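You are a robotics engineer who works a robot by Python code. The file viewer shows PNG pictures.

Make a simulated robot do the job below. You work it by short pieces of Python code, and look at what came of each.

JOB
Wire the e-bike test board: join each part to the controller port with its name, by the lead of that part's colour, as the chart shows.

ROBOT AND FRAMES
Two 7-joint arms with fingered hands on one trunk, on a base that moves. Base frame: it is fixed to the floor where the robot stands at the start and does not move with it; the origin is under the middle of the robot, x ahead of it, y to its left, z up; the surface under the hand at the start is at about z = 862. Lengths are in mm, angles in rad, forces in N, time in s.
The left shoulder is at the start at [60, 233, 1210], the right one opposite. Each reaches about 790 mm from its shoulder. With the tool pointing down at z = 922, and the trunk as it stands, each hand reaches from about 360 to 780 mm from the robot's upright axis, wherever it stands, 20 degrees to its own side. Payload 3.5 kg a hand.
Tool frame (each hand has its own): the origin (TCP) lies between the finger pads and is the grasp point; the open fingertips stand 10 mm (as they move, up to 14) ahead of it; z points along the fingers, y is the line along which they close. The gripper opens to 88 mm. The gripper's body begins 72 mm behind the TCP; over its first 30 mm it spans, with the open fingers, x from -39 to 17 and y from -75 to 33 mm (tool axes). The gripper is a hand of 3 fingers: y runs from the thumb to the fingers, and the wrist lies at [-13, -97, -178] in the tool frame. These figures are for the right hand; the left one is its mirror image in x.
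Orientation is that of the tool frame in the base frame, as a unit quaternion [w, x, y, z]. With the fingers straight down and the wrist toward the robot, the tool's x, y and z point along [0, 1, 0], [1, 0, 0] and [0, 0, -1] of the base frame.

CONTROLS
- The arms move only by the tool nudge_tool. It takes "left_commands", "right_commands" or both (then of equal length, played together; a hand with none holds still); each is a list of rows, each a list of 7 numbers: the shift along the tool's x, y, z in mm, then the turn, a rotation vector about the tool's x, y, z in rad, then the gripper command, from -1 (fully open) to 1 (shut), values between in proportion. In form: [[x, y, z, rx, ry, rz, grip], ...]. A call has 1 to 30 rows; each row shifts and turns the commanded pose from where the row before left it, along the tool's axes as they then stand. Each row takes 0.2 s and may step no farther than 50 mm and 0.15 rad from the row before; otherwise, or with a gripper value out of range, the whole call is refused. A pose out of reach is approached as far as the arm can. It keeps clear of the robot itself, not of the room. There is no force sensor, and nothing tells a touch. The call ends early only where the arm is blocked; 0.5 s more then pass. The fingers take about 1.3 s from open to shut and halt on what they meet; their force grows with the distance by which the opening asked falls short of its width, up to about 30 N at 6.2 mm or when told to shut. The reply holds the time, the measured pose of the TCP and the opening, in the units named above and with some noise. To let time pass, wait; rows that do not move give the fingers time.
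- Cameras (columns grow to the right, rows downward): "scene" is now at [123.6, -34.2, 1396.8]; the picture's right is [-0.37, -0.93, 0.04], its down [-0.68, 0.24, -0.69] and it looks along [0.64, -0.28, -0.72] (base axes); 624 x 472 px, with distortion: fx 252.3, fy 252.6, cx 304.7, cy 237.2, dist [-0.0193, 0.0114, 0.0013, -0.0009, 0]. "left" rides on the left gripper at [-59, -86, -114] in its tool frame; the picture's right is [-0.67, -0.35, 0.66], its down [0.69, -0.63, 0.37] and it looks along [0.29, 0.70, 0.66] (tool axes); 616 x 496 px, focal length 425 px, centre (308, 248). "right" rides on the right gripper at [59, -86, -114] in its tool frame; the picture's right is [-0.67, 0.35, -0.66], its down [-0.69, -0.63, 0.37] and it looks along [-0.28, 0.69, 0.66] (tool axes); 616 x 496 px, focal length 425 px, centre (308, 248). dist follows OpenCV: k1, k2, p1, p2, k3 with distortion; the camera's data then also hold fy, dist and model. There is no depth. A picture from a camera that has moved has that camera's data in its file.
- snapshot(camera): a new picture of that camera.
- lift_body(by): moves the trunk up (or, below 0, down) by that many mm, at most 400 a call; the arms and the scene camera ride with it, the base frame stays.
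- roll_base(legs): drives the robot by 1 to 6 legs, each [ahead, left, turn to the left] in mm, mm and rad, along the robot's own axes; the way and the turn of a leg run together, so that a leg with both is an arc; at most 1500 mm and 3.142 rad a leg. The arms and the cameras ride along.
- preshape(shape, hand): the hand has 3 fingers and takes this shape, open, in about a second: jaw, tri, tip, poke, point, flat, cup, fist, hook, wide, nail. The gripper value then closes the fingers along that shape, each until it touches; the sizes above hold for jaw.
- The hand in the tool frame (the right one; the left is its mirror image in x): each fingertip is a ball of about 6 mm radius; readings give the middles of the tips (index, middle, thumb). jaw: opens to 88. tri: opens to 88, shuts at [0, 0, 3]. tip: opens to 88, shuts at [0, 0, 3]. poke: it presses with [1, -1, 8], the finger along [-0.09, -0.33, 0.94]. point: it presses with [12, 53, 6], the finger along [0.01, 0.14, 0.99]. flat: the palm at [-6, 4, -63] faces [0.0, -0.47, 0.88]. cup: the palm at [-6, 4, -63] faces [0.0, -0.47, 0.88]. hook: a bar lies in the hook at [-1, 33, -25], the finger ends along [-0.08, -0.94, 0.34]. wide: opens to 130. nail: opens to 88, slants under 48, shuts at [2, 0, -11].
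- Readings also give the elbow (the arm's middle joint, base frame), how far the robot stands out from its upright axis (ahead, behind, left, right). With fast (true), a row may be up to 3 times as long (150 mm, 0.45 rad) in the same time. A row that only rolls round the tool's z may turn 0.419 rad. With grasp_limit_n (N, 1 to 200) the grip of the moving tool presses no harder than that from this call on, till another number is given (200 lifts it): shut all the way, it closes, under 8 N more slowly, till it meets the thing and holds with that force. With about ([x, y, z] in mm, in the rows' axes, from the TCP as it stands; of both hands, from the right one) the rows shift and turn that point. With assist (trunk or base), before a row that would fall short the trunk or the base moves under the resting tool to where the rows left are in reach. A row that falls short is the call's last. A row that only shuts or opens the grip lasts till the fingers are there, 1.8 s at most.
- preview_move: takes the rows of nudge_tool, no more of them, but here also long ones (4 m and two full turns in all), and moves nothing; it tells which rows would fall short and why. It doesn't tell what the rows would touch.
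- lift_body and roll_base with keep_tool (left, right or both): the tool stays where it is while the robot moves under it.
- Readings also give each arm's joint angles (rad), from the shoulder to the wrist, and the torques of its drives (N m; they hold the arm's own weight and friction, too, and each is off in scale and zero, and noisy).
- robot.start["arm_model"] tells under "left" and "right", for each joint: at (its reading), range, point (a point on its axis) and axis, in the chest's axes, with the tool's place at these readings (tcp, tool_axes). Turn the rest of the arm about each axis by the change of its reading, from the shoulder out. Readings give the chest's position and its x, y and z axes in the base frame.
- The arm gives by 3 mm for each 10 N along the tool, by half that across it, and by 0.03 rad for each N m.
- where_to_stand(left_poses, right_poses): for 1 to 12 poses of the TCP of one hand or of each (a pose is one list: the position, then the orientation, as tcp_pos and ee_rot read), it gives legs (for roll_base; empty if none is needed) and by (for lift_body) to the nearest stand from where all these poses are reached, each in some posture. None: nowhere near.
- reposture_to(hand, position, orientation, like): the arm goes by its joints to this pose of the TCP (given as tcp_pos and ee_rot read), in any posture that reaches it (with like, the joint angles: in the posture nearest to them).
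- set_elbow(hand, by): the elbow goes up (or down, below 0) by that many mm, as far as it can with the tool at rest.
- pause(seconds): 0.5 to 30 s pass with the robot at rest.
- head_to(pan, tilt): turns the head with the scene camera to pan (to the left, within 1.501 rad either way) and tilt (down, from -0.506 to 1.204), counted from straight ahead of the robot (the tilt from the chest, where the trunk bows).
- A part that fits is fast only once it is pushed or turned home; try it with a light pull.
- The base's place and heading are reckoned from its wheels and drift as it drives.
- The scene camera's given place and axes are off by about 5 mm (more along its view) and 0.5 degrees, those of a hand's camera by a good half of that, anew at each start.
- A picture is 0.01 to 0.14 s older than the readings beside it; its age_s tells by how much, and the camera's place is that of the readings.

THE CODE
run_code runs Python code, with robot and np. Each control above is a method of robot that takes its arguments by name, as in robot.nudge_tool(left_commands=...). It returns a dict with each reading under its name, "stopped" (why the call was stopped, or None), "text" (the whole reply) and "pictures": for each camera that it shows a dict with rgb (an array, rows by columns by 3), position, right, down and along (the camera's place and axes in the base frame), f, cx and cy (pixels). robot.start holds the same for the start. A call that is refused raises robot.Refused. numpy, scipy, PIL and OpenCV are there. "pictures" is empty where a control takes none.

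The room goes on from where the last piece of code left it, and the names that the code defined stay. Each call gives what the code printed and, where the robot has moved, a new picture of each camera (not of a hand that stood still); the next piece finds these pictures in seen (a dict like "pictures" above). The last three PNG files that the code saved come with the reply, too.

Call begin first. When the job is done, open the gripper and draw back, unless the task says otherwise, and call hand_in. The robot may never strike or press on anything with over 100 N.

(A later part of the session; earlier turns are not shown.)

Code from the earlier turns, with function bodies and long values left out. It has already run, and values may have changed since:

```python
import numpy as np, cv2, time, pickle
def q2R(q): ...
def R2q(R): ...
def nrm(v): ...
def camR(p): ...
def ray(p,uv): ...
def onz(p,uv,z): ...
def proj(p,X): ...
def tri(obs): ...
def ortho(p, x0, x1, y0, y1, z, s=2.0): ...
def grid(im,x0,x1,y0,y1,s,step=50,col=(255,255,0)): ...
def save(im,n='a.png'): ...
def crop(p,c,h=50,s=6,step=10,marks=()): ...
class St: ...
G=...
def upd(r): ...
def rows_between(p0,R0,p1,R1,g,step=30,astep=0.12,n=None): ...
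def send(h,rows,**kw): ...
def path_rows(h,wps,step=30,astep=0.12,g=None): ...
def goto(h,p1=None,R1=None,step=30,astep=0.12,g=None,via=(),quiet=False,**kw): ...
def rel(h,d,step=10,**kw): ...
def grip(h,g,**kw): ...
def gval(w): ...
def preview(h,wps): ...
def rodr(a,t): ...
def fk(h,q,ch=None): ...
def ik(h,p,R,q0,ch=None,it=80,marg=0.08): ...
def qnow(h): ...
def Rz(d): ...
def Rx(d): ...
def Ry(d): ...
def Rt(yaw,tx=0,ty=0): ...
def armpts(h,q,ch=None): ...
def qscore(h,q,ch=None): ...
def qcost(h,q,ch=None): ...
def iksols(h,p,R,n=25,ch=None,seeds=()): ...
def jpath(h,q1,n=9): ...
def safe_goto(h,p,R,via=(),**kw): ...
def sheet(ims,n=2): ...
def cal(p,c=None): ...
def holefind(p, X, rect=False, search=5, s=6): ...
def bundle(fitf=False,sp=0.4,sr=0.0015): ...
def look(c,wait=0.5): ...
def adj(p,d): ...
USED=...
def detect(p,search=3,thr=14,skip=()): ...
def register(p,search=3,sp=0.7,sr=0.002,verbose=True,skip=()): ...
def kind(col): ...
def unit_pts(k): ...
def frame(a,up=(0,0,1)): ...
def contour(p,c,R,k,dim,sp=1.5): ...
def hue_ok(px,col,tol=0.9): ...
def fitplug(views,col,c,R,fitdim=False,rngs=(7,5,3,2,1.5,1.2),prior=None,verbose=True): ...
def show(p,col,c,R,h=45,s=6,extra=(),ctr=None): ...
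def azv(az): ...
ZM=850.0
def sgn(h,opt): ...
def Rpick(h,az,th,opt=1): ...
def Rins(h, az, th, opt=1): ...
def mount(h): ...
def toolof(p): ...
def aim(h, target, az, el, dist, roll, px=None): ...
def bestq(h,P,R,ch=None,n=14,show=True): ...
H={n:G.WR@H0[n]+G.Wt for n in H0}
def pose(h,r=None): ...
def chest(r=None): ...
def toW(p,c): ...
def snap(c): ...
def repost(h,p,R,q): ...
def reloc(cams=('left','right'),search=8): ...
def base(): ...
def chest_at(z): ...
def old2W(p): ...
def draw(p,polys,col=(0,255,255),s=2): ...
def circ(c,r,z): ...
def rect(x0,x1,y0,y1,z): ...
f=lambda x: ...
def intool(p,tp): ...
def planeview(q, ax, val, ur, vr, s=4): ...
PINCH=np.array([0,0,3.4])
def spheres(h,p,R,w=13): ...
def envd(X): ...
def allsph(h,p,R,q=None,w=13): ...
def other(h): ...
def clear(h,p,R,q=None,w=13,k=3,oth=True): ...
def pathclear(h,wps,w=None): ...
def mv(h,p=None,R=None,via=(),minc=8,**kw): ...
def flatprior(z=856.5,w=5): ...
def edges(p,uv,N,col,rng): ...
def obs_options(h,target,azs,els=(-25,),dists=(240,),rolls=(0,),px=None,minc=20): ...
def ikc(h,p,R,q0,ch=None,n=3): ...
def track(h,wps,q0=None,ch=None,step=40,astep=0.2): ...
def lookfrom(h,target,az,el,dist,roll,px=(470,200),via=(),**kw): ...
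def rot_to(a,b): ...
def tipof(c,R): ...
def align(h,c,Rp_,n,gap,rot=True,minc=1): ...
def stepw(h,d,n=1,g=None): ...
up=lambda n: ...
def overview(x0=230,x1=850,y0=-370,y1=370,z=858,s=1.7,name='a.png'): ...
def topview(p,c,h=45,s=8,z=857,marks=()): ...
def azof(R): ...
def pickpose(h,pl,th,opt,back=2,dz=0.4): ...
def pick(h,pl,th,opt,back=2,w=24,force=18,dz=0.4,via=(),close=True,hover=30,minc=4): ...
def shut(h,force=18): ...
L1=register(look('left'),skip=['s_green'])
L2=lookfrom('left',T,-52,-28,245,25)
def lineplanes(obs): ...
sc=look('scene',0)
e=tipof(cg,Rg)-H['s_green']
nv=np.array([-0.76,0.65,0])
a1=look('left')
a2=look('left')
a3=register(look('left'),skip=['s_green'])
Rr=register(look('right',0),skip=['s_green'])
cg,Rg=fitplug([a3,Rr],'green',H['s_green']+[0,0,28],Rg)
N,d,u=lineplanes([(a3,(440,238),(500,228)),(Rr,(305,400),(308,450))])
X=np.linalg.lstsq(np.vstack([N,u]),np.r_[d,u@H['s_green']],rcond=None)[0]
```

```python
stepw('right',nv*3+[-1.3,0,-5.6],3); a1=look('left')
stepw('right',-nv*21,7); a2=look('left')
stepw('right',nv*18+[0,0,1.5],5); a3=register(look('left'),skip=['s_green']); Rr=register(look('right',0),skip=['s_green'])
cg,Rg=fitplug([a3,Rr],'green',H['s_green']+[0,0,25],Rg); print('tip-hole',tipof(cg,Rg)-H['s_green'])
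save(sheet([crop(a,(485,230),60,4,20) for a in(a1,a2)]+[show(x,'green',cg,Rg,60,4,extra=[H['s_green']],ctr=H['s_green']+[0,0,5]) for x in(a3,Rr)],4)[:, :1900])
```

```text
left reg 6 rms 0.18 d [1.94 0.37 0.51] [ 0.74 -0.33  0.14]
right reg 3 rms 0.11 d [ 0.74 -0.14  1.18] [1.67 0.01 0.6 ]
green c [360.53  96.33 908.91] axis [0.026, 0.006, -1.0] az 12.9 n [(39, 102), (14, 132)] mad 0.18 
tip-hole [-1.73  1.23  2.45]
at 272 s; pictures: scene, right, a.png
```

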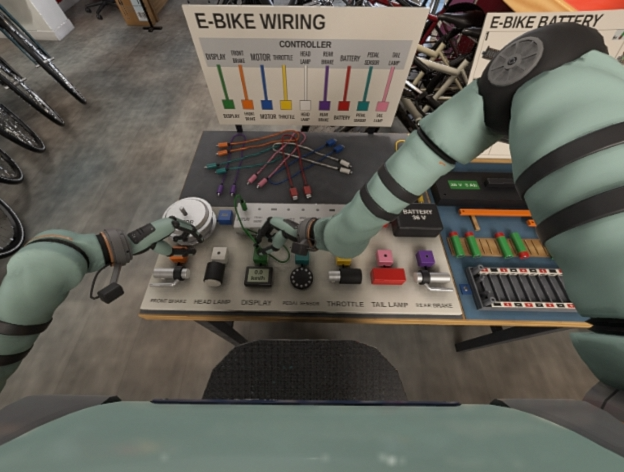

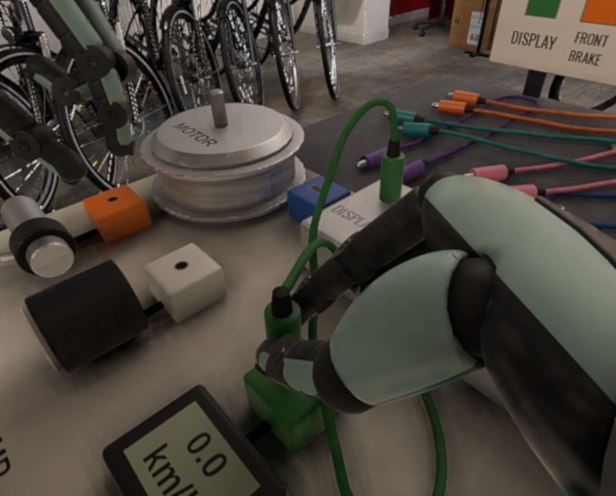

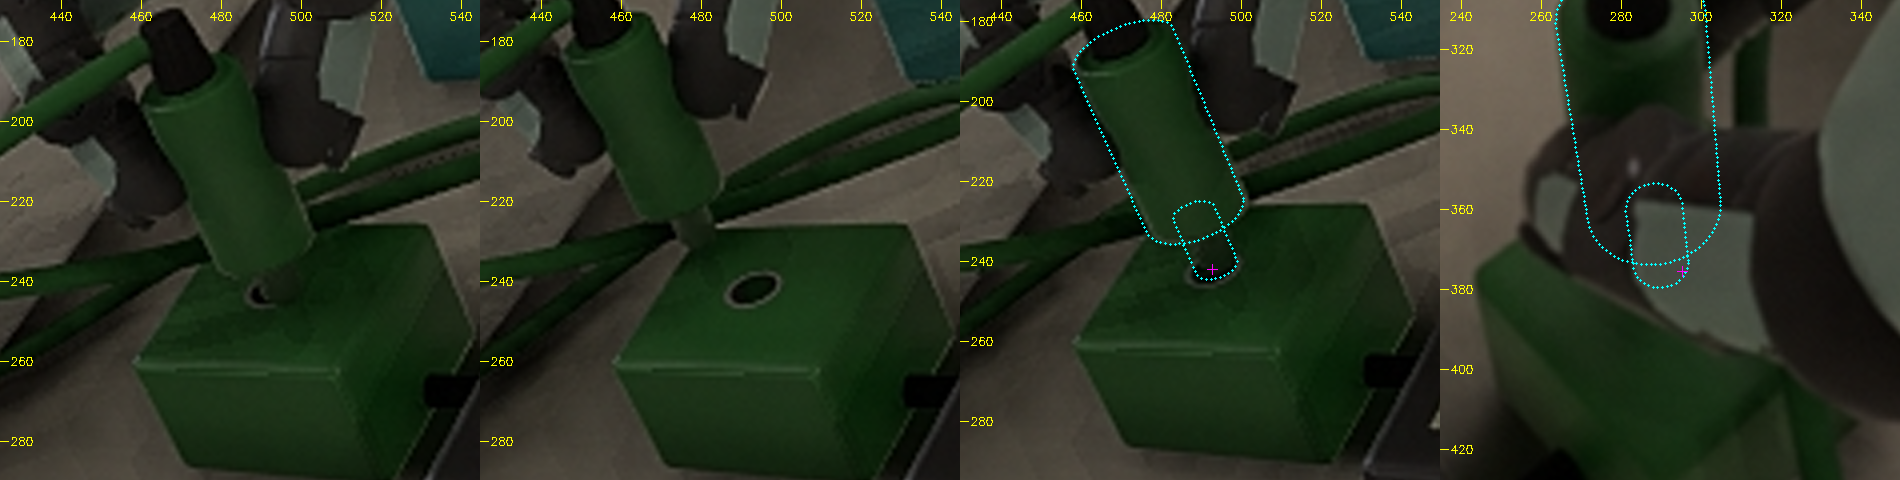

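```python
src=r'''
def rereg(new,ref,skip=()):
    q=dict(new)
    for k in('position','right','down','along'): q[k]=ref[k]
    return register(q,sp=0.15,sr=0.0004,verbose=False,skip=skip)
def upright(n,w=3): return lambda c,R: np.r_[(c-H[n])[:2]*w,R[:2,2]*10*w]
def inhole(n,w=2): 
    def f(c,R):
        t=(H[n][2]-c[2])/R[2,2]; return (c+R[:,2]*t-H[n])[:2]*w
    return f
'''
open('lib26.py','w').write(src); exec(src)
ref=register(a2,sp=2,sr=0.004); print([o[0] for o in ref['ob']], proj(ref,H['s_green']))
a3=rereg(a3,ref,['s_green']); tp=toolof(Rr)
cg,Rg=fitplug([a3,Rr],'green',cg,Rg,rngs=(3,2,1.5)); e=tipof(cg,Rg)-H['s_green']; print(e)
ims=[]
for d in([-e[0],-e[1],0],[0,0,-3],[0,0,-3]):
    stepw('right',d,2); L=rereg(look('left'),ref,['s_green']); Rr=register(look('right',0),skip=['s_green'],verbose=False)
    cg,Rg=fitplug([L,Rr],'green',cg+d,Rg,rngs=(3,2,1.5)); print('tip-hole',tipof(cg,Rg)-H['s_green'],pose('right')[0],G.last['right_grip_width'])
    ims.append(show(L,'green',cg,Rg,45,6,extra=[H['s_green']]))
save(sheet(ims,3))
```

```text
left reg 6 rms 0.07 d [2.   0.38 0.62] [ 0.8  -0.44  0.09]
['c_blue', 'c_yellow', 's_green', 's_teal', 's_white', 's_yellow'] [492.73 241.92]
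green c [360.15  96.16 908.85] axis [-0.01, -0.014, -1.0] az -125.9 n [(46, 102), (14, 134)] mad 0.15 
[-2.92  0.6   2.38]
green c [364.32  94.87 908.58] axis [-0.022, -0.013, -1.0] az -149.8 n [(48, 100), (13, 133)] mad 0.14 
tip-hole [ 0.99 -0.66  2.12] [366.5   93.95 913.5 ] 6.0
green c [363.3   94.6  905.58] axis [-0.019, -0.013, -1.0] az -146.3 n [(44, 100), (14, 134)] mad 0.20 
tip-hole [ 0.03 -0.92 -0.88] [366.32  93.02 909.8 ] 5.0
green c [363.36  94.96 904.21] axis [-0.061, -0.052, -0.997] az -139.4 n [(38, 100), (13, 137)] mad 0.14 
tip-hole [-0.86 -1.45 -2.19] [365.48  92.5  908.5 ] 5.4
at 276 s; pictures: scene, right, a.png
```

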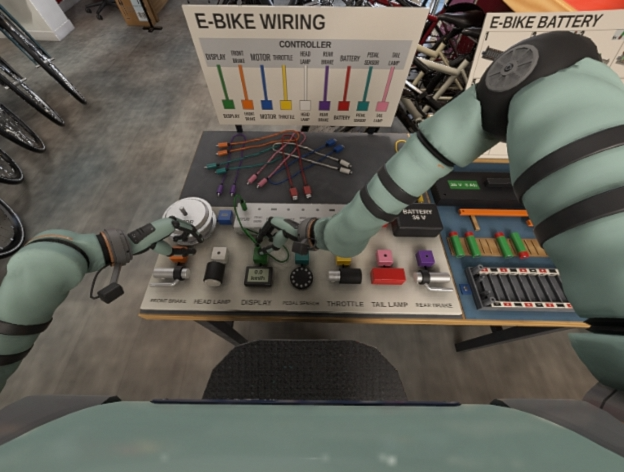

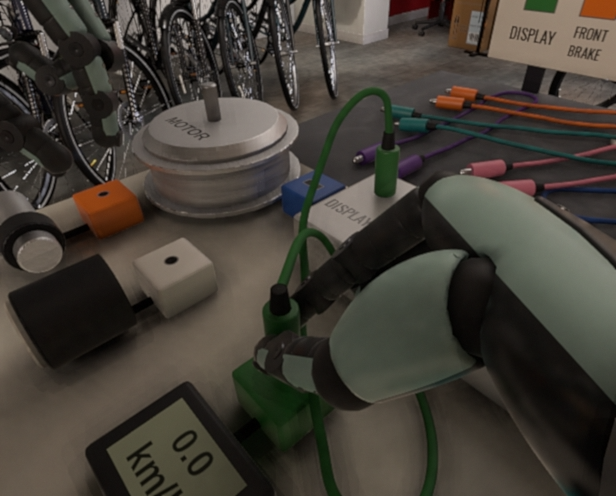

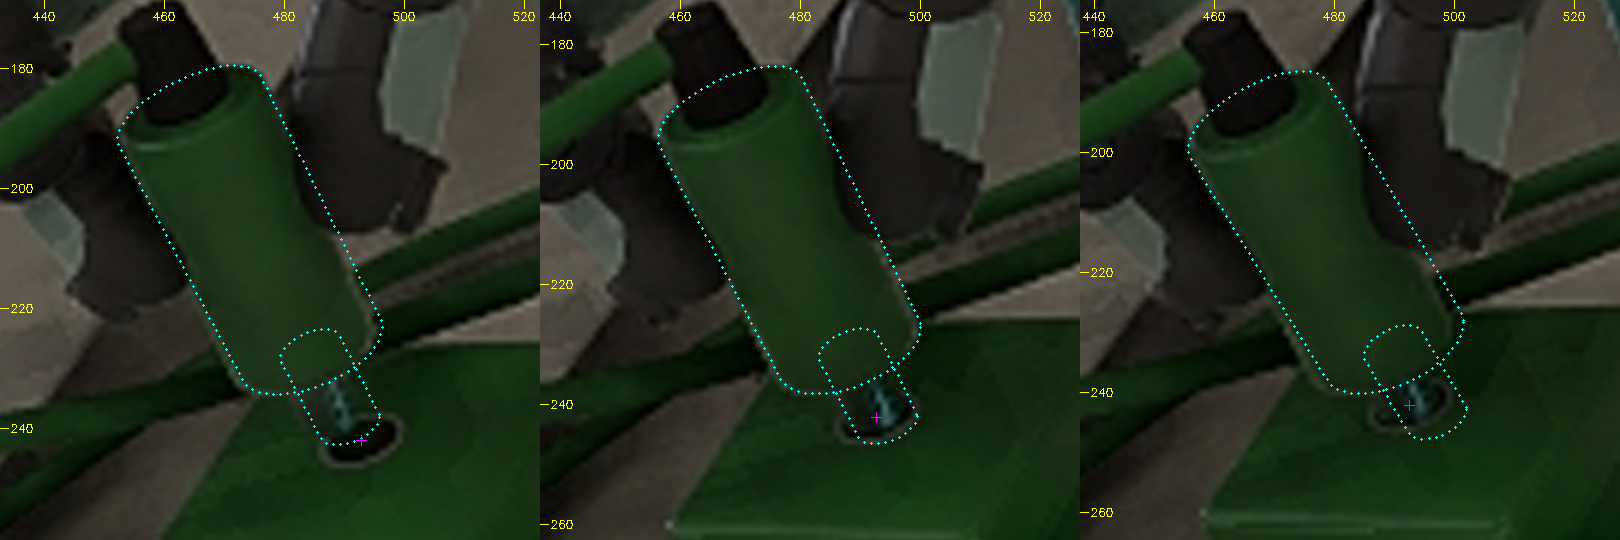

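```python
ims=[]
for d in([0.5,1.2,-2],[0,0,-3],[0,0,-3]):
    stepw('right',d,2); L=rereg(look('left'),ref,['s_green']); Rr=register(look('right',0),skip=['s_green'],verbose=False)
    cg,Rg=fitplug([L,Rr],'green',cg+[0,0,-1.5],Rg,rngs=(3,2,1.5),prior=inhole('s_green',1)); print('face gap',cg[2]-14-H['s_green'][2],pose('right')[0],G.last['right_grip_width'])
    ims.append(show(L,'green',cg,Rg,45,6,extra=[H['s_green']]))
save(sheet(ims,3))
```

```text
green c [364.54  95.63 903.19] axis [-0.08, -0.016, -0.997] az -168.6 n [(40, 100), (9, 137)] mad 0.26 
face gap 5.226263569312209 [367.66  93.59 907.8 ] 5.0
green c [363.75  96.83 902.9 ] axis [-0.051, -0.094, -0.994] az -118.5 n [(41, 99), (1, 139)] mad 0.28 
face gap 4.936079448903229 [365.75  93.55 905.4 ] 5.0
green c [363.79  96.82 901.34] axis [-0.043, -0.095, -0.995] az -114.2 n [(40, 99), (22, 139)] mad 0.12 
face gap 3.368984280808718 [365.28  94.8  905.2 ] 5.0
at 279 s; pictures: scene, right, a.png
```

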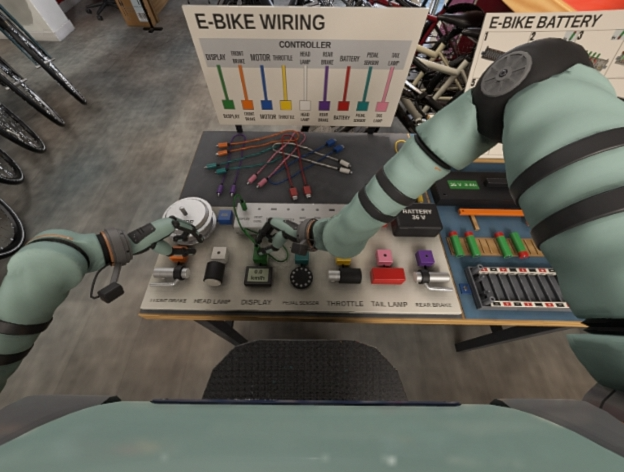

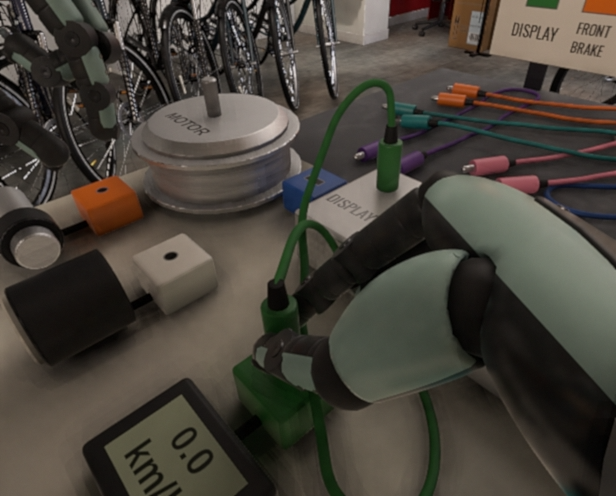

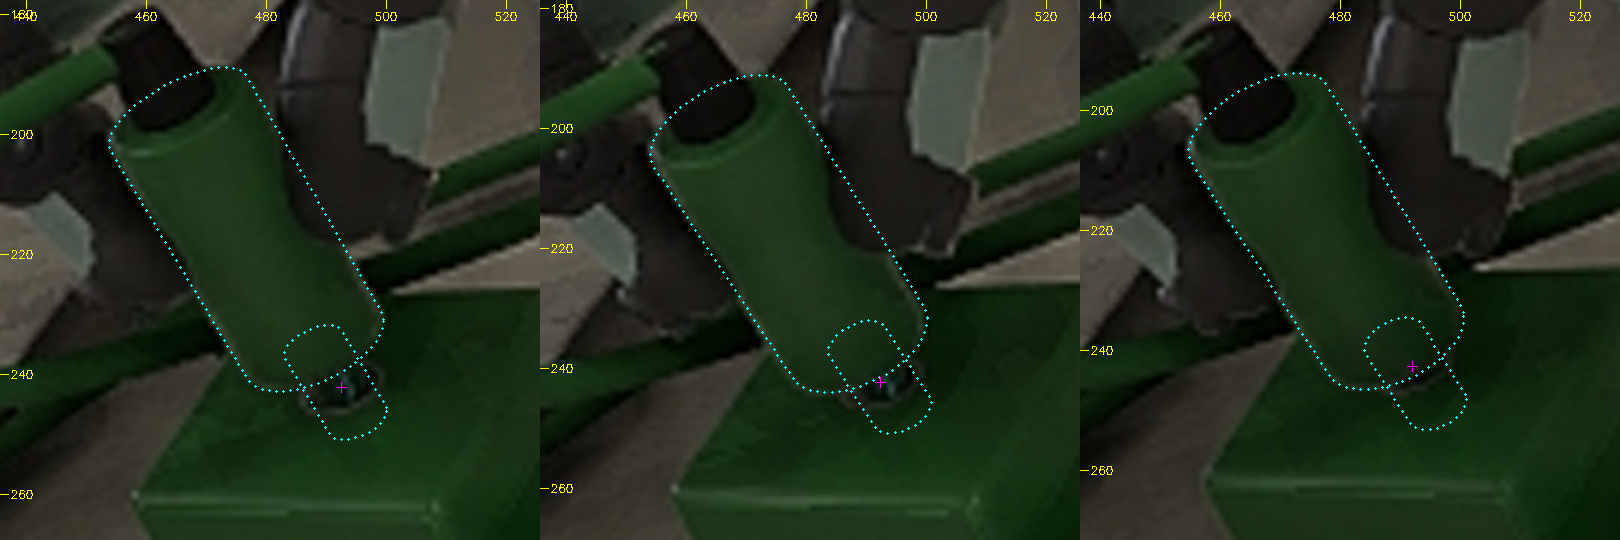

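```python
ims=[]
for k in range(3):
    e=cg-H['s_green']; d=[-e[0]*0.8,-e[1]*0.8,-2.0]
    stepw('right',d,2); L=rereg(look('left'),ref,['s_green']); Rr=register(look('right',0),skip=['s_green'],verbose=False)
    cg,Rg=fitplug([L,Rr],'green',cg+[0,0,-1],Rg,rngs=(3,2,1.5),prior=inhole('s_green',1)); gap=cg[2]-14-H['s_green'][2]; print('face gap',gap,pose('right')[0],G.last['right_grip_width'],G.last['right_joint torques'])
    ims.append(show(L,'green',cg,Rg,45,6,extra=[H['s_green']]))
    if gap<0: break
save(sheet(ims,3))
```

```text
green c [362.64  94.98 887.65] axis [0.014, 0.044, -0.999] az 72.3 n [(10, 97), (8, 124)] mad 0.24 
face gap -10.319999488695998 [364.33  93.56 900.  ] 5.2 [10.53, 2.21, 0.57, 0.47, 0.2, -0.62, -0.22]
at 281 s; pictures: scene, right, a.png
```

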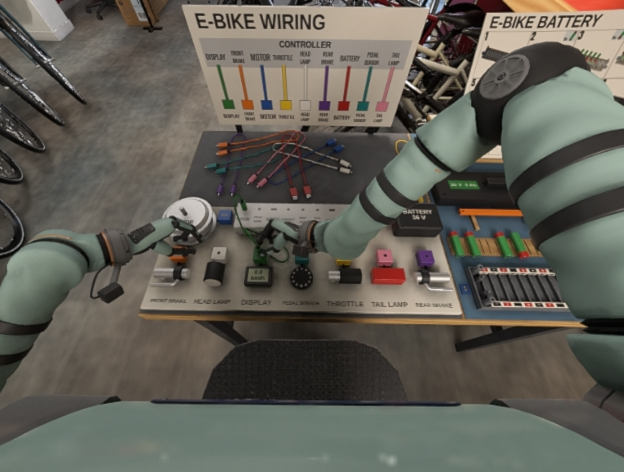

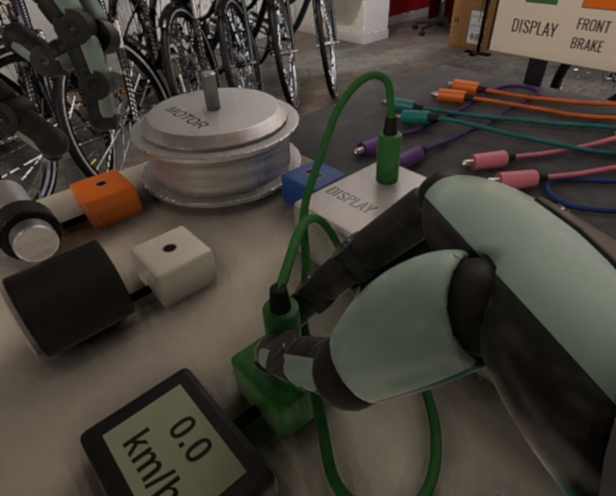

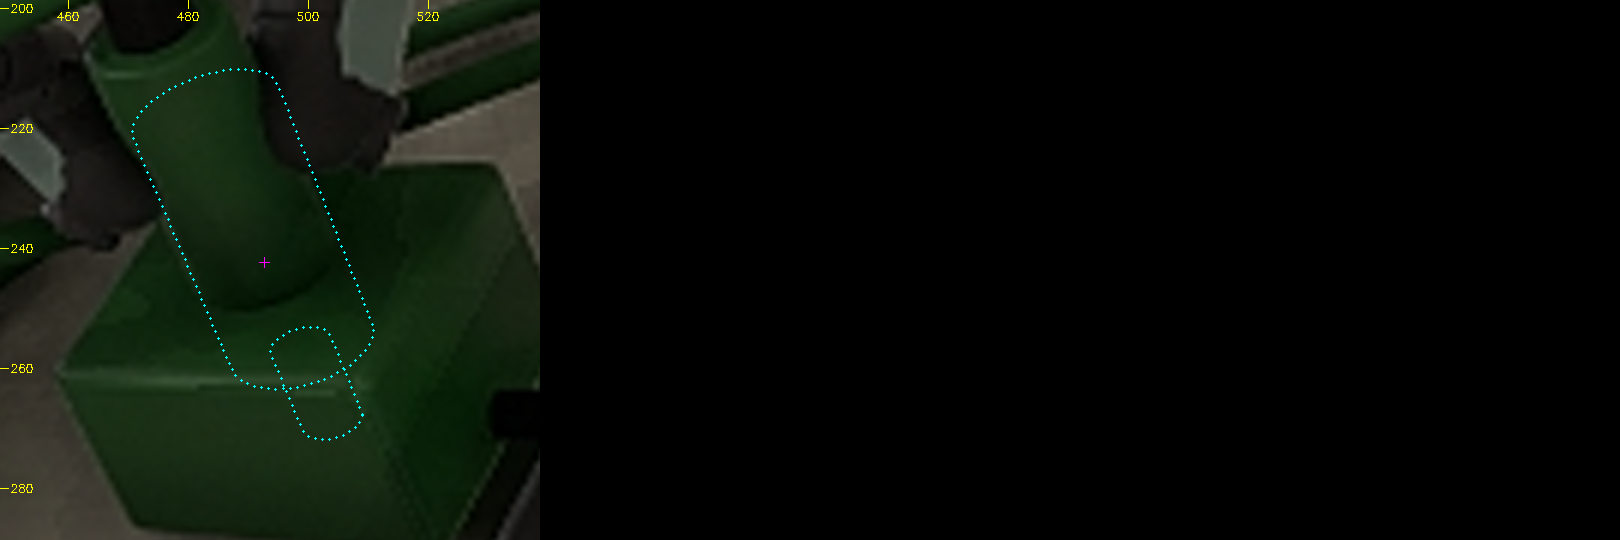

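```python
src=r'''
def seatcheck(views,n,s=6,h=40):
    col=n[2:]; R0=np.array([[0,1,0],[1,0,0],[0,0,-1.]]).T; c0=H[n]+[0,0,14]
    pr=lambda c,R: np.r_[(c-H[n])[:2]*5,R[:2,2]*100,R[0,0]*100]
    c,R=fitplug(views,col,c0,R0,rngs=(3,2,1.5),prior=pr); print(n,'seat gap %.2f'%(c[2]-c0[2]))
    return [show(v,col,c0,R0,h,s,ctr=c0) for v in views]
def release(h,n,w=22,back=25,up=8,unload=4):
    stepw(h,[0,0,unload],2); z0=pose(h)[0]; grip(h,gval(w)); p,R=pose(h); print('opened; shift',p-z0,G.last[h+'_grip_width']); USED.add(n)
    goto(h,p-R[:,2]*back+[0,0,up],R,step=8,quiet=True)
'''
open('lib27.py','w').write(src); exec(src)
stepw('right',[0,0,-2],2); print(pose('right')[0])
release('right','s_green')
L=rereg(look('left'),ref); Rr=register(look('right',0))
save(sheet(seatcheck([L,Rr],'s_green')))
p,R=pose('right'); mv('right',p+[10,-40,70],R,minc=0)
mv('left',pose('left')[0]+[40,60,60],None)
mv('right',[480,-200,1060],Rt(70,15,0))
```

```text
[365.25  93.48 900.4 ]
opened; shift [ 0.34 -0.26 -1.6 ] 23.0
right reg 3 rms 0.05 d [-0.12  0.62 -0.2 ] [-2.75 -0.19 -0.31]
green c [362.92  95.24 896.57] axis [-0.002, -0.001, -1.0] az -164.8 n [(30, 98), (21, 116)] mad 0.21 
s_green seat gap -1.39
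right at [382.27  35.9  996.1 ] err [-1.05 -1.39  1.  ] ang 0.000 w 22.4
   q [ 2.04  0.72 -2.29  2.12  2.17  0.57  0.42] clr (32.6, 'itip', 'rel_s_green')
left at [ 388.15  276.71 1009.5 ] err [ 0.44 -0.65 -1.2 ] ang 0.003 w 12.1
   q [-0.07  1.03  0.24  2.16  1.97 -1.09  0.04] clr (64.1, 'ttip', 'parts')
right at [ 480.1 -201.3 1056.5] err [ 0.1 -1.3 -3.5] ang 0.005 w 22.4
   q [ 1.81  1.24 -1.63  1.77  2.36 -1.21 -0.1 ] clr (99.6, 'itip', 'ctrl')
at 290 s; pictures: scene, right, left, a.png
```

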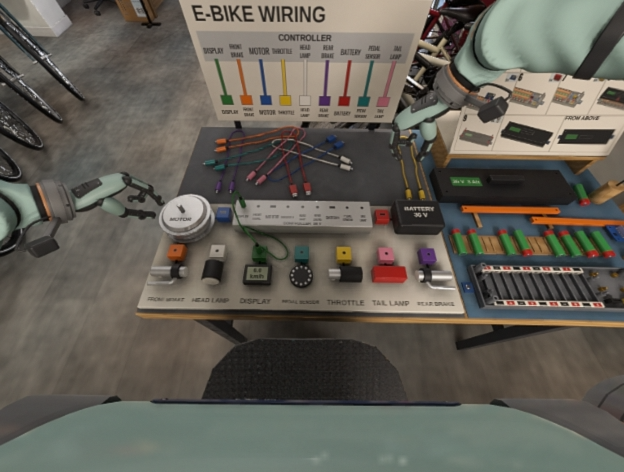

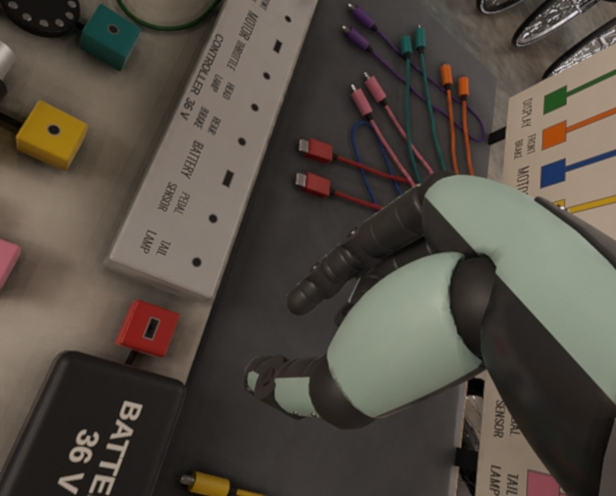

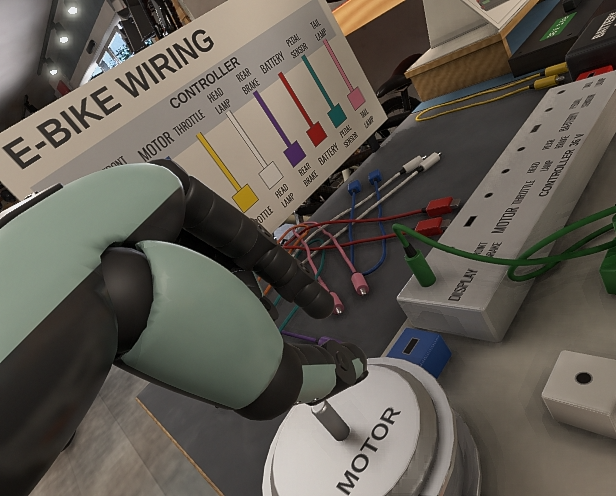

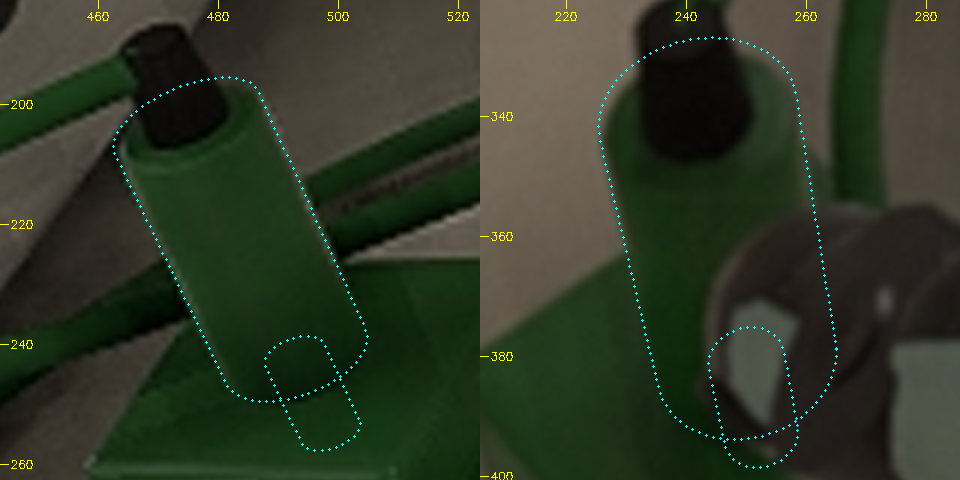

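```python
src=r'''
def pickpose(h,pl,th,opt,back=2,dz=0.4):
    c,Rp_=pl; R=Rpick(h,azof(Rp_),th,opt); t=c-Rp_[:,2]*back; t=t+[0,0,dz]; t[2]=max(t[2],ZM+6.9); return t-R@PINCH,R
def nontip(h,p,R,w,q=None): return [c for c in clear(h,p,R,q,w,k=8) if not(c[2] in('table',) and c[1] in('itip','ttip','idip','tdip','mdip','mpip'))][:3]
def pick(h,pl,th,opt,back=2,w=24,force=18,dz=0.4,via=(),close=True,hover=30,minc=4):
    p,R=pickpose(h,pl,th,opt,back,dz)
    c=nontip(h,p,R,w); print('clear',c)
    if c[0][0]<minc: raise RuntimeError('pick clearance')
    if abs(G.last[h+'_grip_width']-w)>3: grip(h,gval(w))
    mv(h,p+[0,0,hover],R,via=via,minc=minc)
    t=preview(h,[(p,R)])['text']
    if not t.startswith('every'): raise RuntimeError(t[:300])
    c=nontip(h,p,R,w,ik(h,p,R,qnow(h))[0])
    if c[0][0]<minc-4: raise RuntimeError('arm clearance %s'%c)
    goto(h,p+[0,0,12],R,step=8,quiet=True); goto(h,p+[0,0,4],R,step=4,quiet=True); goto(h,p,R,step=4)
    e=p-pose(h)[0]
    if np.linalg.norm(e[:2])>1.5 or e[2]<-1.0: goto(h,p-e*0.3,R)
    if close: shut(h,force)
def findplug(v,col,xy,az,z=856.4,w=5): return fitplug(v if isinstance(v,list) else [v],col,[xy[0],xy[1],z],frame(azv(az)),prior=flatprior(z,w))
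'''
open('lib28.py','w').write(src); exec(src)
mv('right',[590,-275,950],Rt(80,10,0))
v=register(look('right'))
y1=findplug(v,'yellow',(560,-289),180); y2=findplug(v,'yellow',(558,-324),180)
save(sheet([show(v,'yellow',*y1),show(v,'yellow',*y2)]))
for xy,az in[((620,-120),110),((620,-120),90),((640,-160),90),((600,-100),100),((640,-120),75)]:
    p,R=pickpose('right',(np.array([*xy,856.5]),frame(azv(az))),52,1); print(xy,az,clear('right',p,R,None,24,k=6)); bestq('right',p,R,chest_at(1150),n=8)
```

```text
right at [ 589.53 -272.19  950.9 ] err [-0.47  2.81  0.9 ] ang 0.005 w 22.4
   q [ 1.45  0.96 -1.46  1.02  2.55 -1.36 -0.8 ] clr (26.4, 'wrist', 'stand')
right reg 2 rms 0.07 d [ 0.72 -0.71 -0.83] [2.34 0.95 1.23]
yellow c [ 558.   -288.09  856.42] axis [-0.999, 0.05, -0.0] az 177.1 n [(110, 118)] mad 0.18 
yellow c [ 556.11 -324.06  856.42] axis [-0.999, 0.05, 0.0] az 177.1 n [(119, 134)] mad 0.14 
(620, -120) 110 [(0.3, 'itip', 'table'), (0.9, 'ttip', 'table'), (10.8, 'tdip', 'table'), (11.1, 'idip', 'table'), (13.2, 'mdip', 'table'), (13.2, 'mpip', 'table')]
   1.53 [ 0.93  0.48 -0.34  0.89  1.97 -1.23  0.23] {'m': 0.85, 'z': 958.62, 'body': 217.28, 'sv': 0.22}
   1.67 [ 1.4   0.76 -1.77  0.9  -0.06  0.78  2.24] {'m': 0.76, 'z': 958.56, 'body': 248.45, 'sv': 0.2}
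   2.20 [ 1.55  0.71 -2.14  0.9   0.4   0.84  1.99] {'m': 0.43, 'z': 958.58, 'body': 239.47, 'sv': 0.2}
(620, -120) 90 [(0.3, 'itip', 'table'), (0.9, 'ttip', 'table'), (10.8, 'tdip', 'table'), (11.1, 'idip', 'table'), (11.1, 'wrist', 'bat'), (13.2, 'mdip', 'table')]
   2.69 [ 1.57 -0.3   2.07  1.32  0.24 -1.71 -0.26] {'m': 0.1, 'z': 958.64, 'body': 142.76, 'sv': 0.37}
   3.00 [ 1.61  0.84 -2.14  1.32 -1.59 -0.38 -1.54] {'m': 0.43, 'z': 958.54, 'body': 250.66, 'sv': 0.12}
   3.01 [ 0.75  0.58 -0.43  1.31 -2.09  0.83 -2.84] {'m': 0.17, 'z': 939.89, 'body': 225.43, 'sv': 0.23}
(640, -160) 90 [(0.3, 'itip', 'table'), (0.9, 'ttip', 'table'), (10.8, 'tdip', 'table'), (11.1, 'idip', 'table'), (13.2, 'mdip', 'table'), (13.2, 'mpip', 'table')]
   1.87 [ 0.75  0.27  0.15  1.16  1.36 -1.26  0.53] {'m': 0.68, 'z': 917.94, 'body': 178.98, 'sv': 0.29}
   2.26 [ 1.65 -0.08  2.32  1.17  2.15  1.62  1.74] {'m': 0.25, 'z': 958.58, 'body': 165.39, 'sv': 0.32}
   2.63 [ 1.7  -0.03  2.45  1.17 -0.13 -1.57 -0.52] {'m': 0.12, 'z': 958.61, 'body': 168.82, 'sv': 0.33}
   2.96 [ 1.19  0.92 -1.39  1.18 -0.53  0.31  2.88] {'m': 0.12, 'z': 958.54, 'body': 270.81, 'sv': 0.22}
(600, -100) 100 [(0.3, 'itip', 'table'), (0.9, 'ttip', 'table'), (10.8, 'tdip', 'table'), (11.1, 'idip', 'table'), (13.2, 'mdip', 'table'), (13.2, 'mpip', 'table')]
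   1.46 [ 0.78  0.56 -0.44  1.26  1.7  -0.94  0.55] {'m': 0.96, 'z': 942.6, 'body': 223.73, 'sv': 0.25}
   1.47 [ 1.5   0.86 -1.92  1.28  0.61  0.37  1.94] {'m': 0.65, 'z': 958.56, 'body': 256.94, 'sv': 0.22}
   1.91 [ 1.5   0.86 -1.92  1.28 -2.35 -0.37 -1.01] {'m': 0.52, 'z': 958.59, 'body': 256.91, 'sv': 0.2}
   3.44 [ 0.72  0.18  0.13  1.26 -2.56  1.41  2.87] {'m': 0.13, 'z': 908.84, 'body': 157.43, 'sv': 0.33}
(640, -120) 75 [(0.3, 'itip', 'table'), (0.9, 'ttip', 'table'), (6.2, 'wrist', 'bat'), (10.8, 'tdip', 'table'), (11.1, 'idip', 'table'), (13.2, 'mdip', 'table')]
   1.33 [ 1.17  0.9  -1.35  1.42  0.45 -0.31  2.31] {'m': 0.69, 'z': 958.52, 'body': 268.2, 'sv': 0.24}
   2.50 [ 0.76  0.62 -0.58  1.41 -2.53  0.67 -2.13] {'m': 0.33, 'z': 945.68, 'body': 231.86, 'sv': 0.22}
   2.66 [ 1.44  0.89 -1.8   1.42  2.72  0.31  0.03] {'m': 0.14, 'z': 958.64, 'body': 261.71, 'sv': 0.24}
at 292 s; pictures: scene, right, a.png
```

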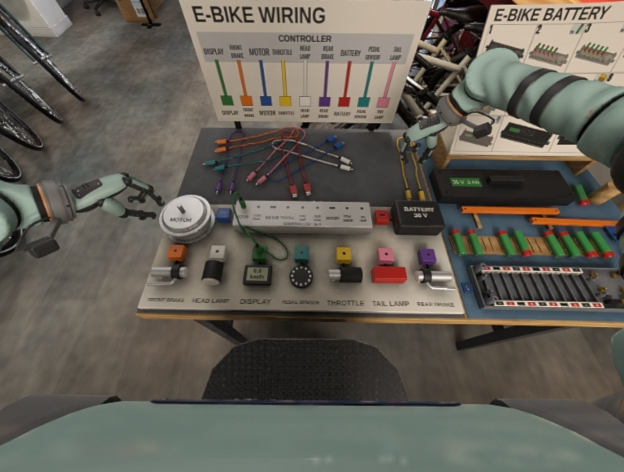

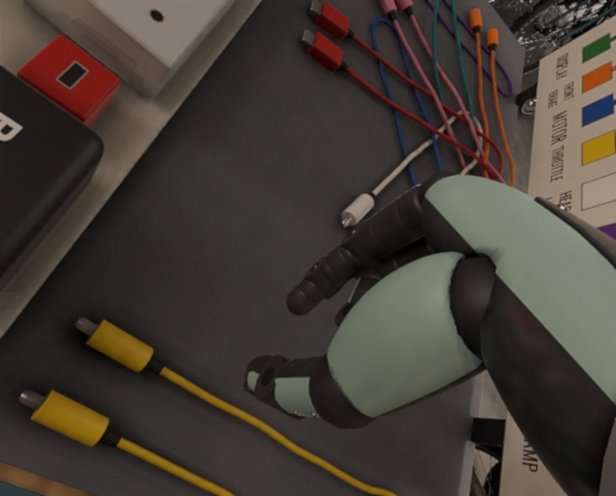

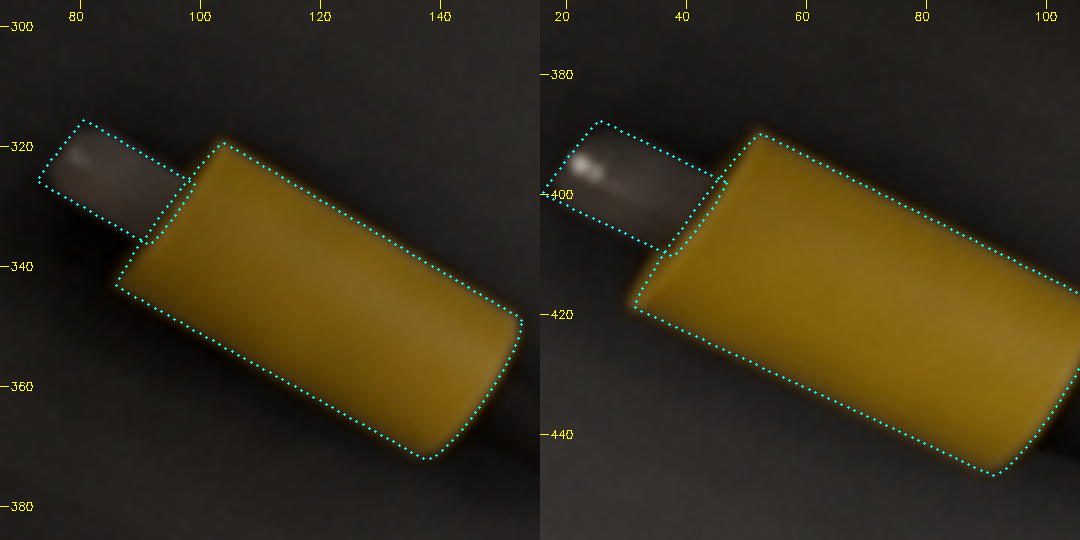

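```python
src=r'''
def relay(h,pl,xy,az,lift=45,w=22,via=(),rise=45):
    # plug pl was just pinched where it lay; turn it about the vertical and lay it at xy
    p,R=pose(h); Q=Rz((az-azof(pl[1])+180)%360-180); c=pl[0]; cn=np.array([xy[0],xy[1],856.8 if c[2]>0 else 0])
    pn=cn+Q@(p-c); Rn=Q@R
    goto(h,p+[0,0,lift],R,step=10,quiet=True)
    mv(h,pn+[0,0,lift],Rn,via=via,step=15,astep=0.08,minc=4)
    goto(h,pn+[0,0,8],Rn,step=10,quiet=True); goto(h,pn,Rn,step=4)
    grip(h,gval(w)); goto(h,pn+[0,0,rise],Rn,step=10,quiet=True)
    return cn,Q@pl[1]
'''
open('lib29.py','w').write(src); exec(src)
upd(robot.lift_body(by=-35,keep_tool='both')); print(chest()[0])
pick('right',y1,0,1,w=24,force=10)
y1=relay('right',y1,(600,-115),100,rise=70)
v=register(look('right')); y1=findplug(v,'yellow',y1[0],100); save(show(v,'yellow',*y1))
```

```text
[   9.82  -10.35 1158.8 ]
clear [(22.3, 'tmcp', 'pack'), (27.9, 'thenar', 'pack'), (32.3, 'ipip', 'table')]
right at [ 559.95 -286.56  890.6 ] err [-0.05  1.63  0.3 ] ang 0.002 w 22.4
   q [ 1.26  1.08 -1.25  1.15  2.62 -1.37 -1.01] clr (30.1, 'itip', 'table')
right at [ 561.51 -288.47  860.3 ] err [ 1.51 -0.28  0.  ] ang 0.003 w 22.4
right at [ 560.62 -287.88  862.7 ] err [0.18 0.39 2.4 ] ang 0.006 w 22.4
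width 9.4 [[0.3, 10.2, 2.6], [-6.5, -2.1, -45.9], [0.1, -9.9, 2.3]]
right at [ 598.86 -116.26  909.3 ] err [-1.93  1.25  1.22] ang 0.005 w 9.2
   q [ 1.57  0.85 -1.56  1.59  1.27 -1.07  1.48] clr (45.0, 'itip', 'table')
right at [ 601.59 -117.82  861.5 ] err [ 0.8  -0.31 -1.58] ang 0.007 w 9.3
right reg 0 rms -1.00 d [0. 0. 0.] [0. 0. 0.]
yellow c [ 598.74 -115.28  856.45] axis [-0.442, 0.897, 0.0] az 116.2 n [(107, 117)] mad 0.25
at 313 s; pictures: scene, right, a.png
```

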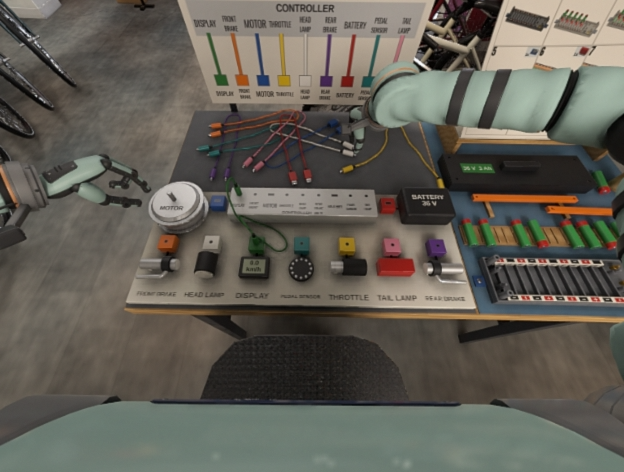

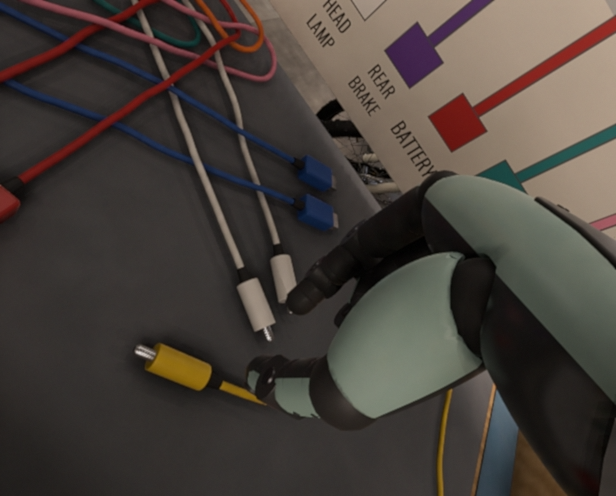

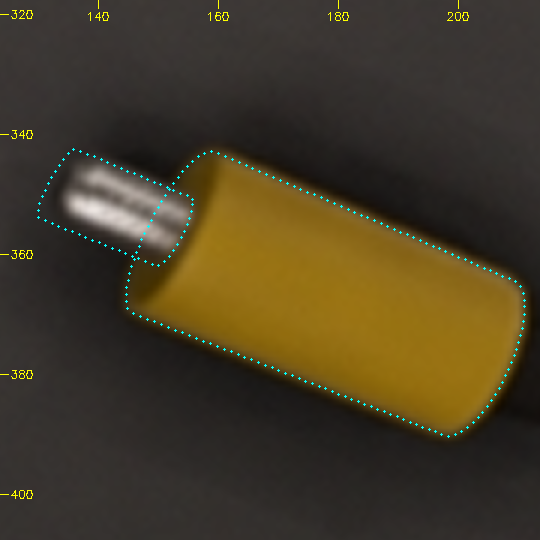

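```python
pick('right',y1,53,1,w=24,force=18)
v0=look('right',0)
rel('right',[0,0,40],step=7); v=look('right'); print(G.last['right_grip_width'],G.last['right_fingertips'])
src=r'''
def handprior(tp,w=1.0):
    t,R=tp
    return lambda c,Rp_: np.r_[(R.T@(c-t))[1]*w, (R.T@Rp_[:,2])[1]*20*w]
def inhand(tp,pl):
    t,R=tp; c=R.T@(pl[0]-t); a=R.T@pl[1][:,2]; d=PINCH-c; al=d@a; off=d-al*a
    print('   in hand: theta %.1f  ytilt %.1f  pinch behind centre %.1f  offset'%(np.degrees(np.arctan2(a[2],abs(a[0]))),np.degrees(np.arcsin(a[1])),-al),off); return c,R.T@pl[1]
'''
open('lib30.py','w').write(src); exec(src)
tp=toolof(v); pl=fitplug([v],'yellow',y1[0]+[0,0,40],y1[1],prior=handprior(tp)); ih=inhand(tp,pl)
save(sheet([crop(v0,(275,335),60,5,20),show(v,'yellow',*pl,h=60,s=5)]))
```

```text
clear [(24.6, 'ipip', 'table'), (24.9, 'wrist', 'pack')]
right at [ 602.07 -119.98  889.1 ] err [ 1.25 -0.47  0.15] ang 0.012 w 22.8
   q [ 1.06  0.73 -0.91  0.99  2.52 -1.03  0.06] clr (30.3, 'itip', 'table')
right at [ 600.67 -119.25  858.7 ] err [-0.15  0.26 -0.25] ang 0.010 w 23.0
width 8.3 [[4.3, 6.4, 3.2], [-6.4, -2.9, -42.0], [-0.4, -10.5, 1.8]]
right at [ 600.9  -119.52  898.6 ] err [ 1.45 -2.63 -0.8 ] ang 0.003 w 5.7
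5.7 [[0.8, 7.7, 3.5], [-7.3, -1.9, -48.8], [2.0, -12.3, 3.0]]
yellow c [ 596.38 -112.08  891.81] axis [-0.455, 0.89, 0.015] az 117.1 n [(76, 145)] mad 0.08 
   in hand: theta 52.2  ytilt -1.2  pinch behind centre 4.2  offset [ 3.32  0.26 -2.57]
at 322 s; pictures: scene, right, a.png
```

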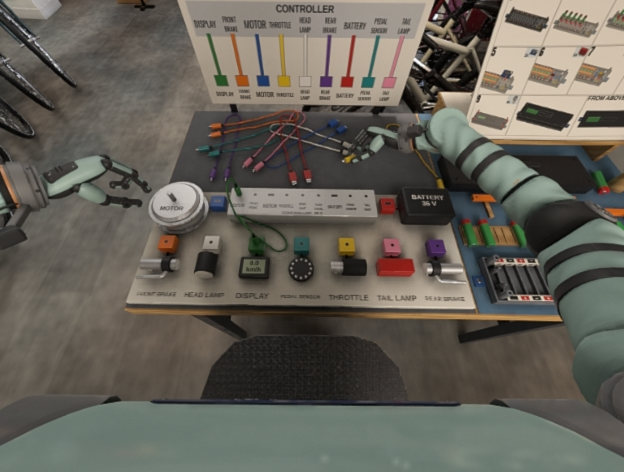

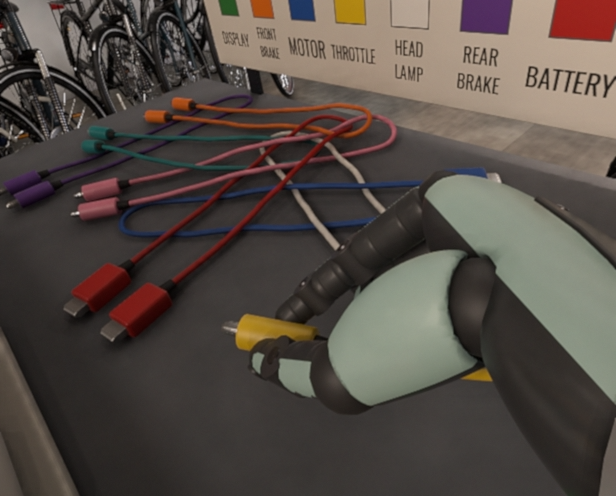

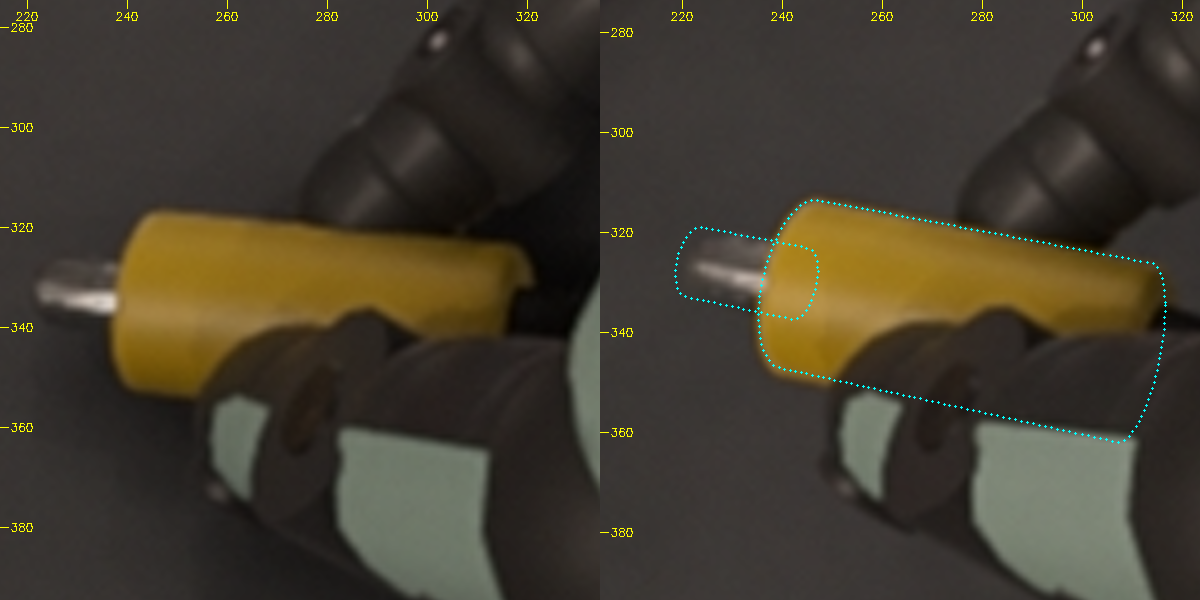

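```python
src=r'''
def handprior(tp,h=None,w=0.7):
    t,R=tp; ft=np.array(G.last[(h or G.h)+'_fingertips']); m=(ft[0]+ft[2])/2
    def f(c,Rp_):
        cl=R.T@(c-t); a=R.T@Rp_[:,2]; d=m-cl; d=d-a*(d@a); return np.r_[d*w*[.5,1,.5],a[1]*15*w]
    return f
def Rty(h,az,t,opt=1):
    # pin at t degrees below the horizontal is handled by the caller; helper for yaw/tilt waypoints
    return Rt(az,0,t)
def hover(h,n,ih,R,gap):
    c,Rl=ih; tip=c+Rl[:,2]*22.5; return H[n]+[0,0,gap]-R@tip
'''
open('lib31.py','w').write(src); exec(src); G.h='right'
pl=fitplug([v],'yellow',*pl,prior=handprior(tp),rngs=(3,2,1.5)); ih=inhand(tp,pl)
mv('right',[590,-100,960],None)
upd(robot.lift_body(by=35,keep_tool='both')); print(chest()[0])
Ri=Rins('right',0,52,1)
mv('right',hover('right','c_yellow',ih,Ri,40),Ri,via=[([560,-50,990],Rt(58,0,8))],step=20,astep=0.09)
v=register(look('right')); tp=toolof(v); pl=fitplug([v],'yellow',tp[0]+tp[1]@ih[0],tp[1]@ih[1],prior=handprior(tp)); ih=inhand(tp,pl)
for o in obs_options('left',H['c_yellow']+[0,0,25],(-90,-105,-120),dists=(235,),els=(-25,-35),rolls=(0,25),px=(470,200),minc=10): print('%.2f'%o[0],o[1:6],o[7])
save(show(v,'yellow',*pl,h=60,s=5))
```

```text
yellow c [ 594.99 -115.53  895.45] axis [-0.466, 0.884, 0.03] az 117.8 n [(85, 150)] mad 0.07 
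   in hand: theta 51.3  ytilt -1.8  pinch behind centre 1.9  offset [ 0.48  3.04 -0.26]
right at [ 589.33 -100.46  960.1 ] err [-0.67 -0.46  0.1 ] ang 0.000 w 6.9
   q [ 1.1   0.84 -0.88  1.26  2.37 -0.97  0.33] clr (70.6, 'itip', 'table')
[  -2.48  -10.35 1193.8 ]
right at [476.31  40.96 963.5 ] err [-1.35  1.04  0.43] ang 0.003 w 6.8
   q [ 1.25  0.64 -1.24  1.94  0.93 -1.04  0.23] clr (57.5, 'itip', 'ctrl')
right reg 5 rms 0.06 d [-0.28 -0.21 -0.55] [2.21 0.04 0.4 ]
yellow c [476.74  38.76 958.73] axis [0.008, -0.002, -1.0] az -10.3 n [(0, 149)] mad -1.00 
   in hand: theta 52.4  ytilt -0.0  pinch behind centre 1.8  offset [-0.5   1.85  0.38]
0.55 (-90, -25, 235, 0, array([527.05, 144.47, 923.32])) (24.0, 'ttip', 'ctrl')
0.28 (-90, -25, 235, 25, array([541.16, 134.33, 945.07])) (45.8, 'ttip', 'plug_c_green')
0.00 (-90, -35, 235, 0, array([527.05, 142.44, 942.11])) (28.6, 'ttip', 'plug_c_green')
0.00 (-90, -35, 235, 25, array([541.16, 128.68, 961.76])) (51.3, 'ttip', 'rel_c_green')
1.45 (-105, -35, 235, 0, array([552.98, 126.63, 942.11])) (55.8, 'ttip', 'plug_c_green')
1.09 (-105, -35, 235, 25, array([563.04, 109.69, 961.76])) (77.0, 'ttip', 'plug_c_green')
at 331 s; pictures: scene, right, a.png
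```

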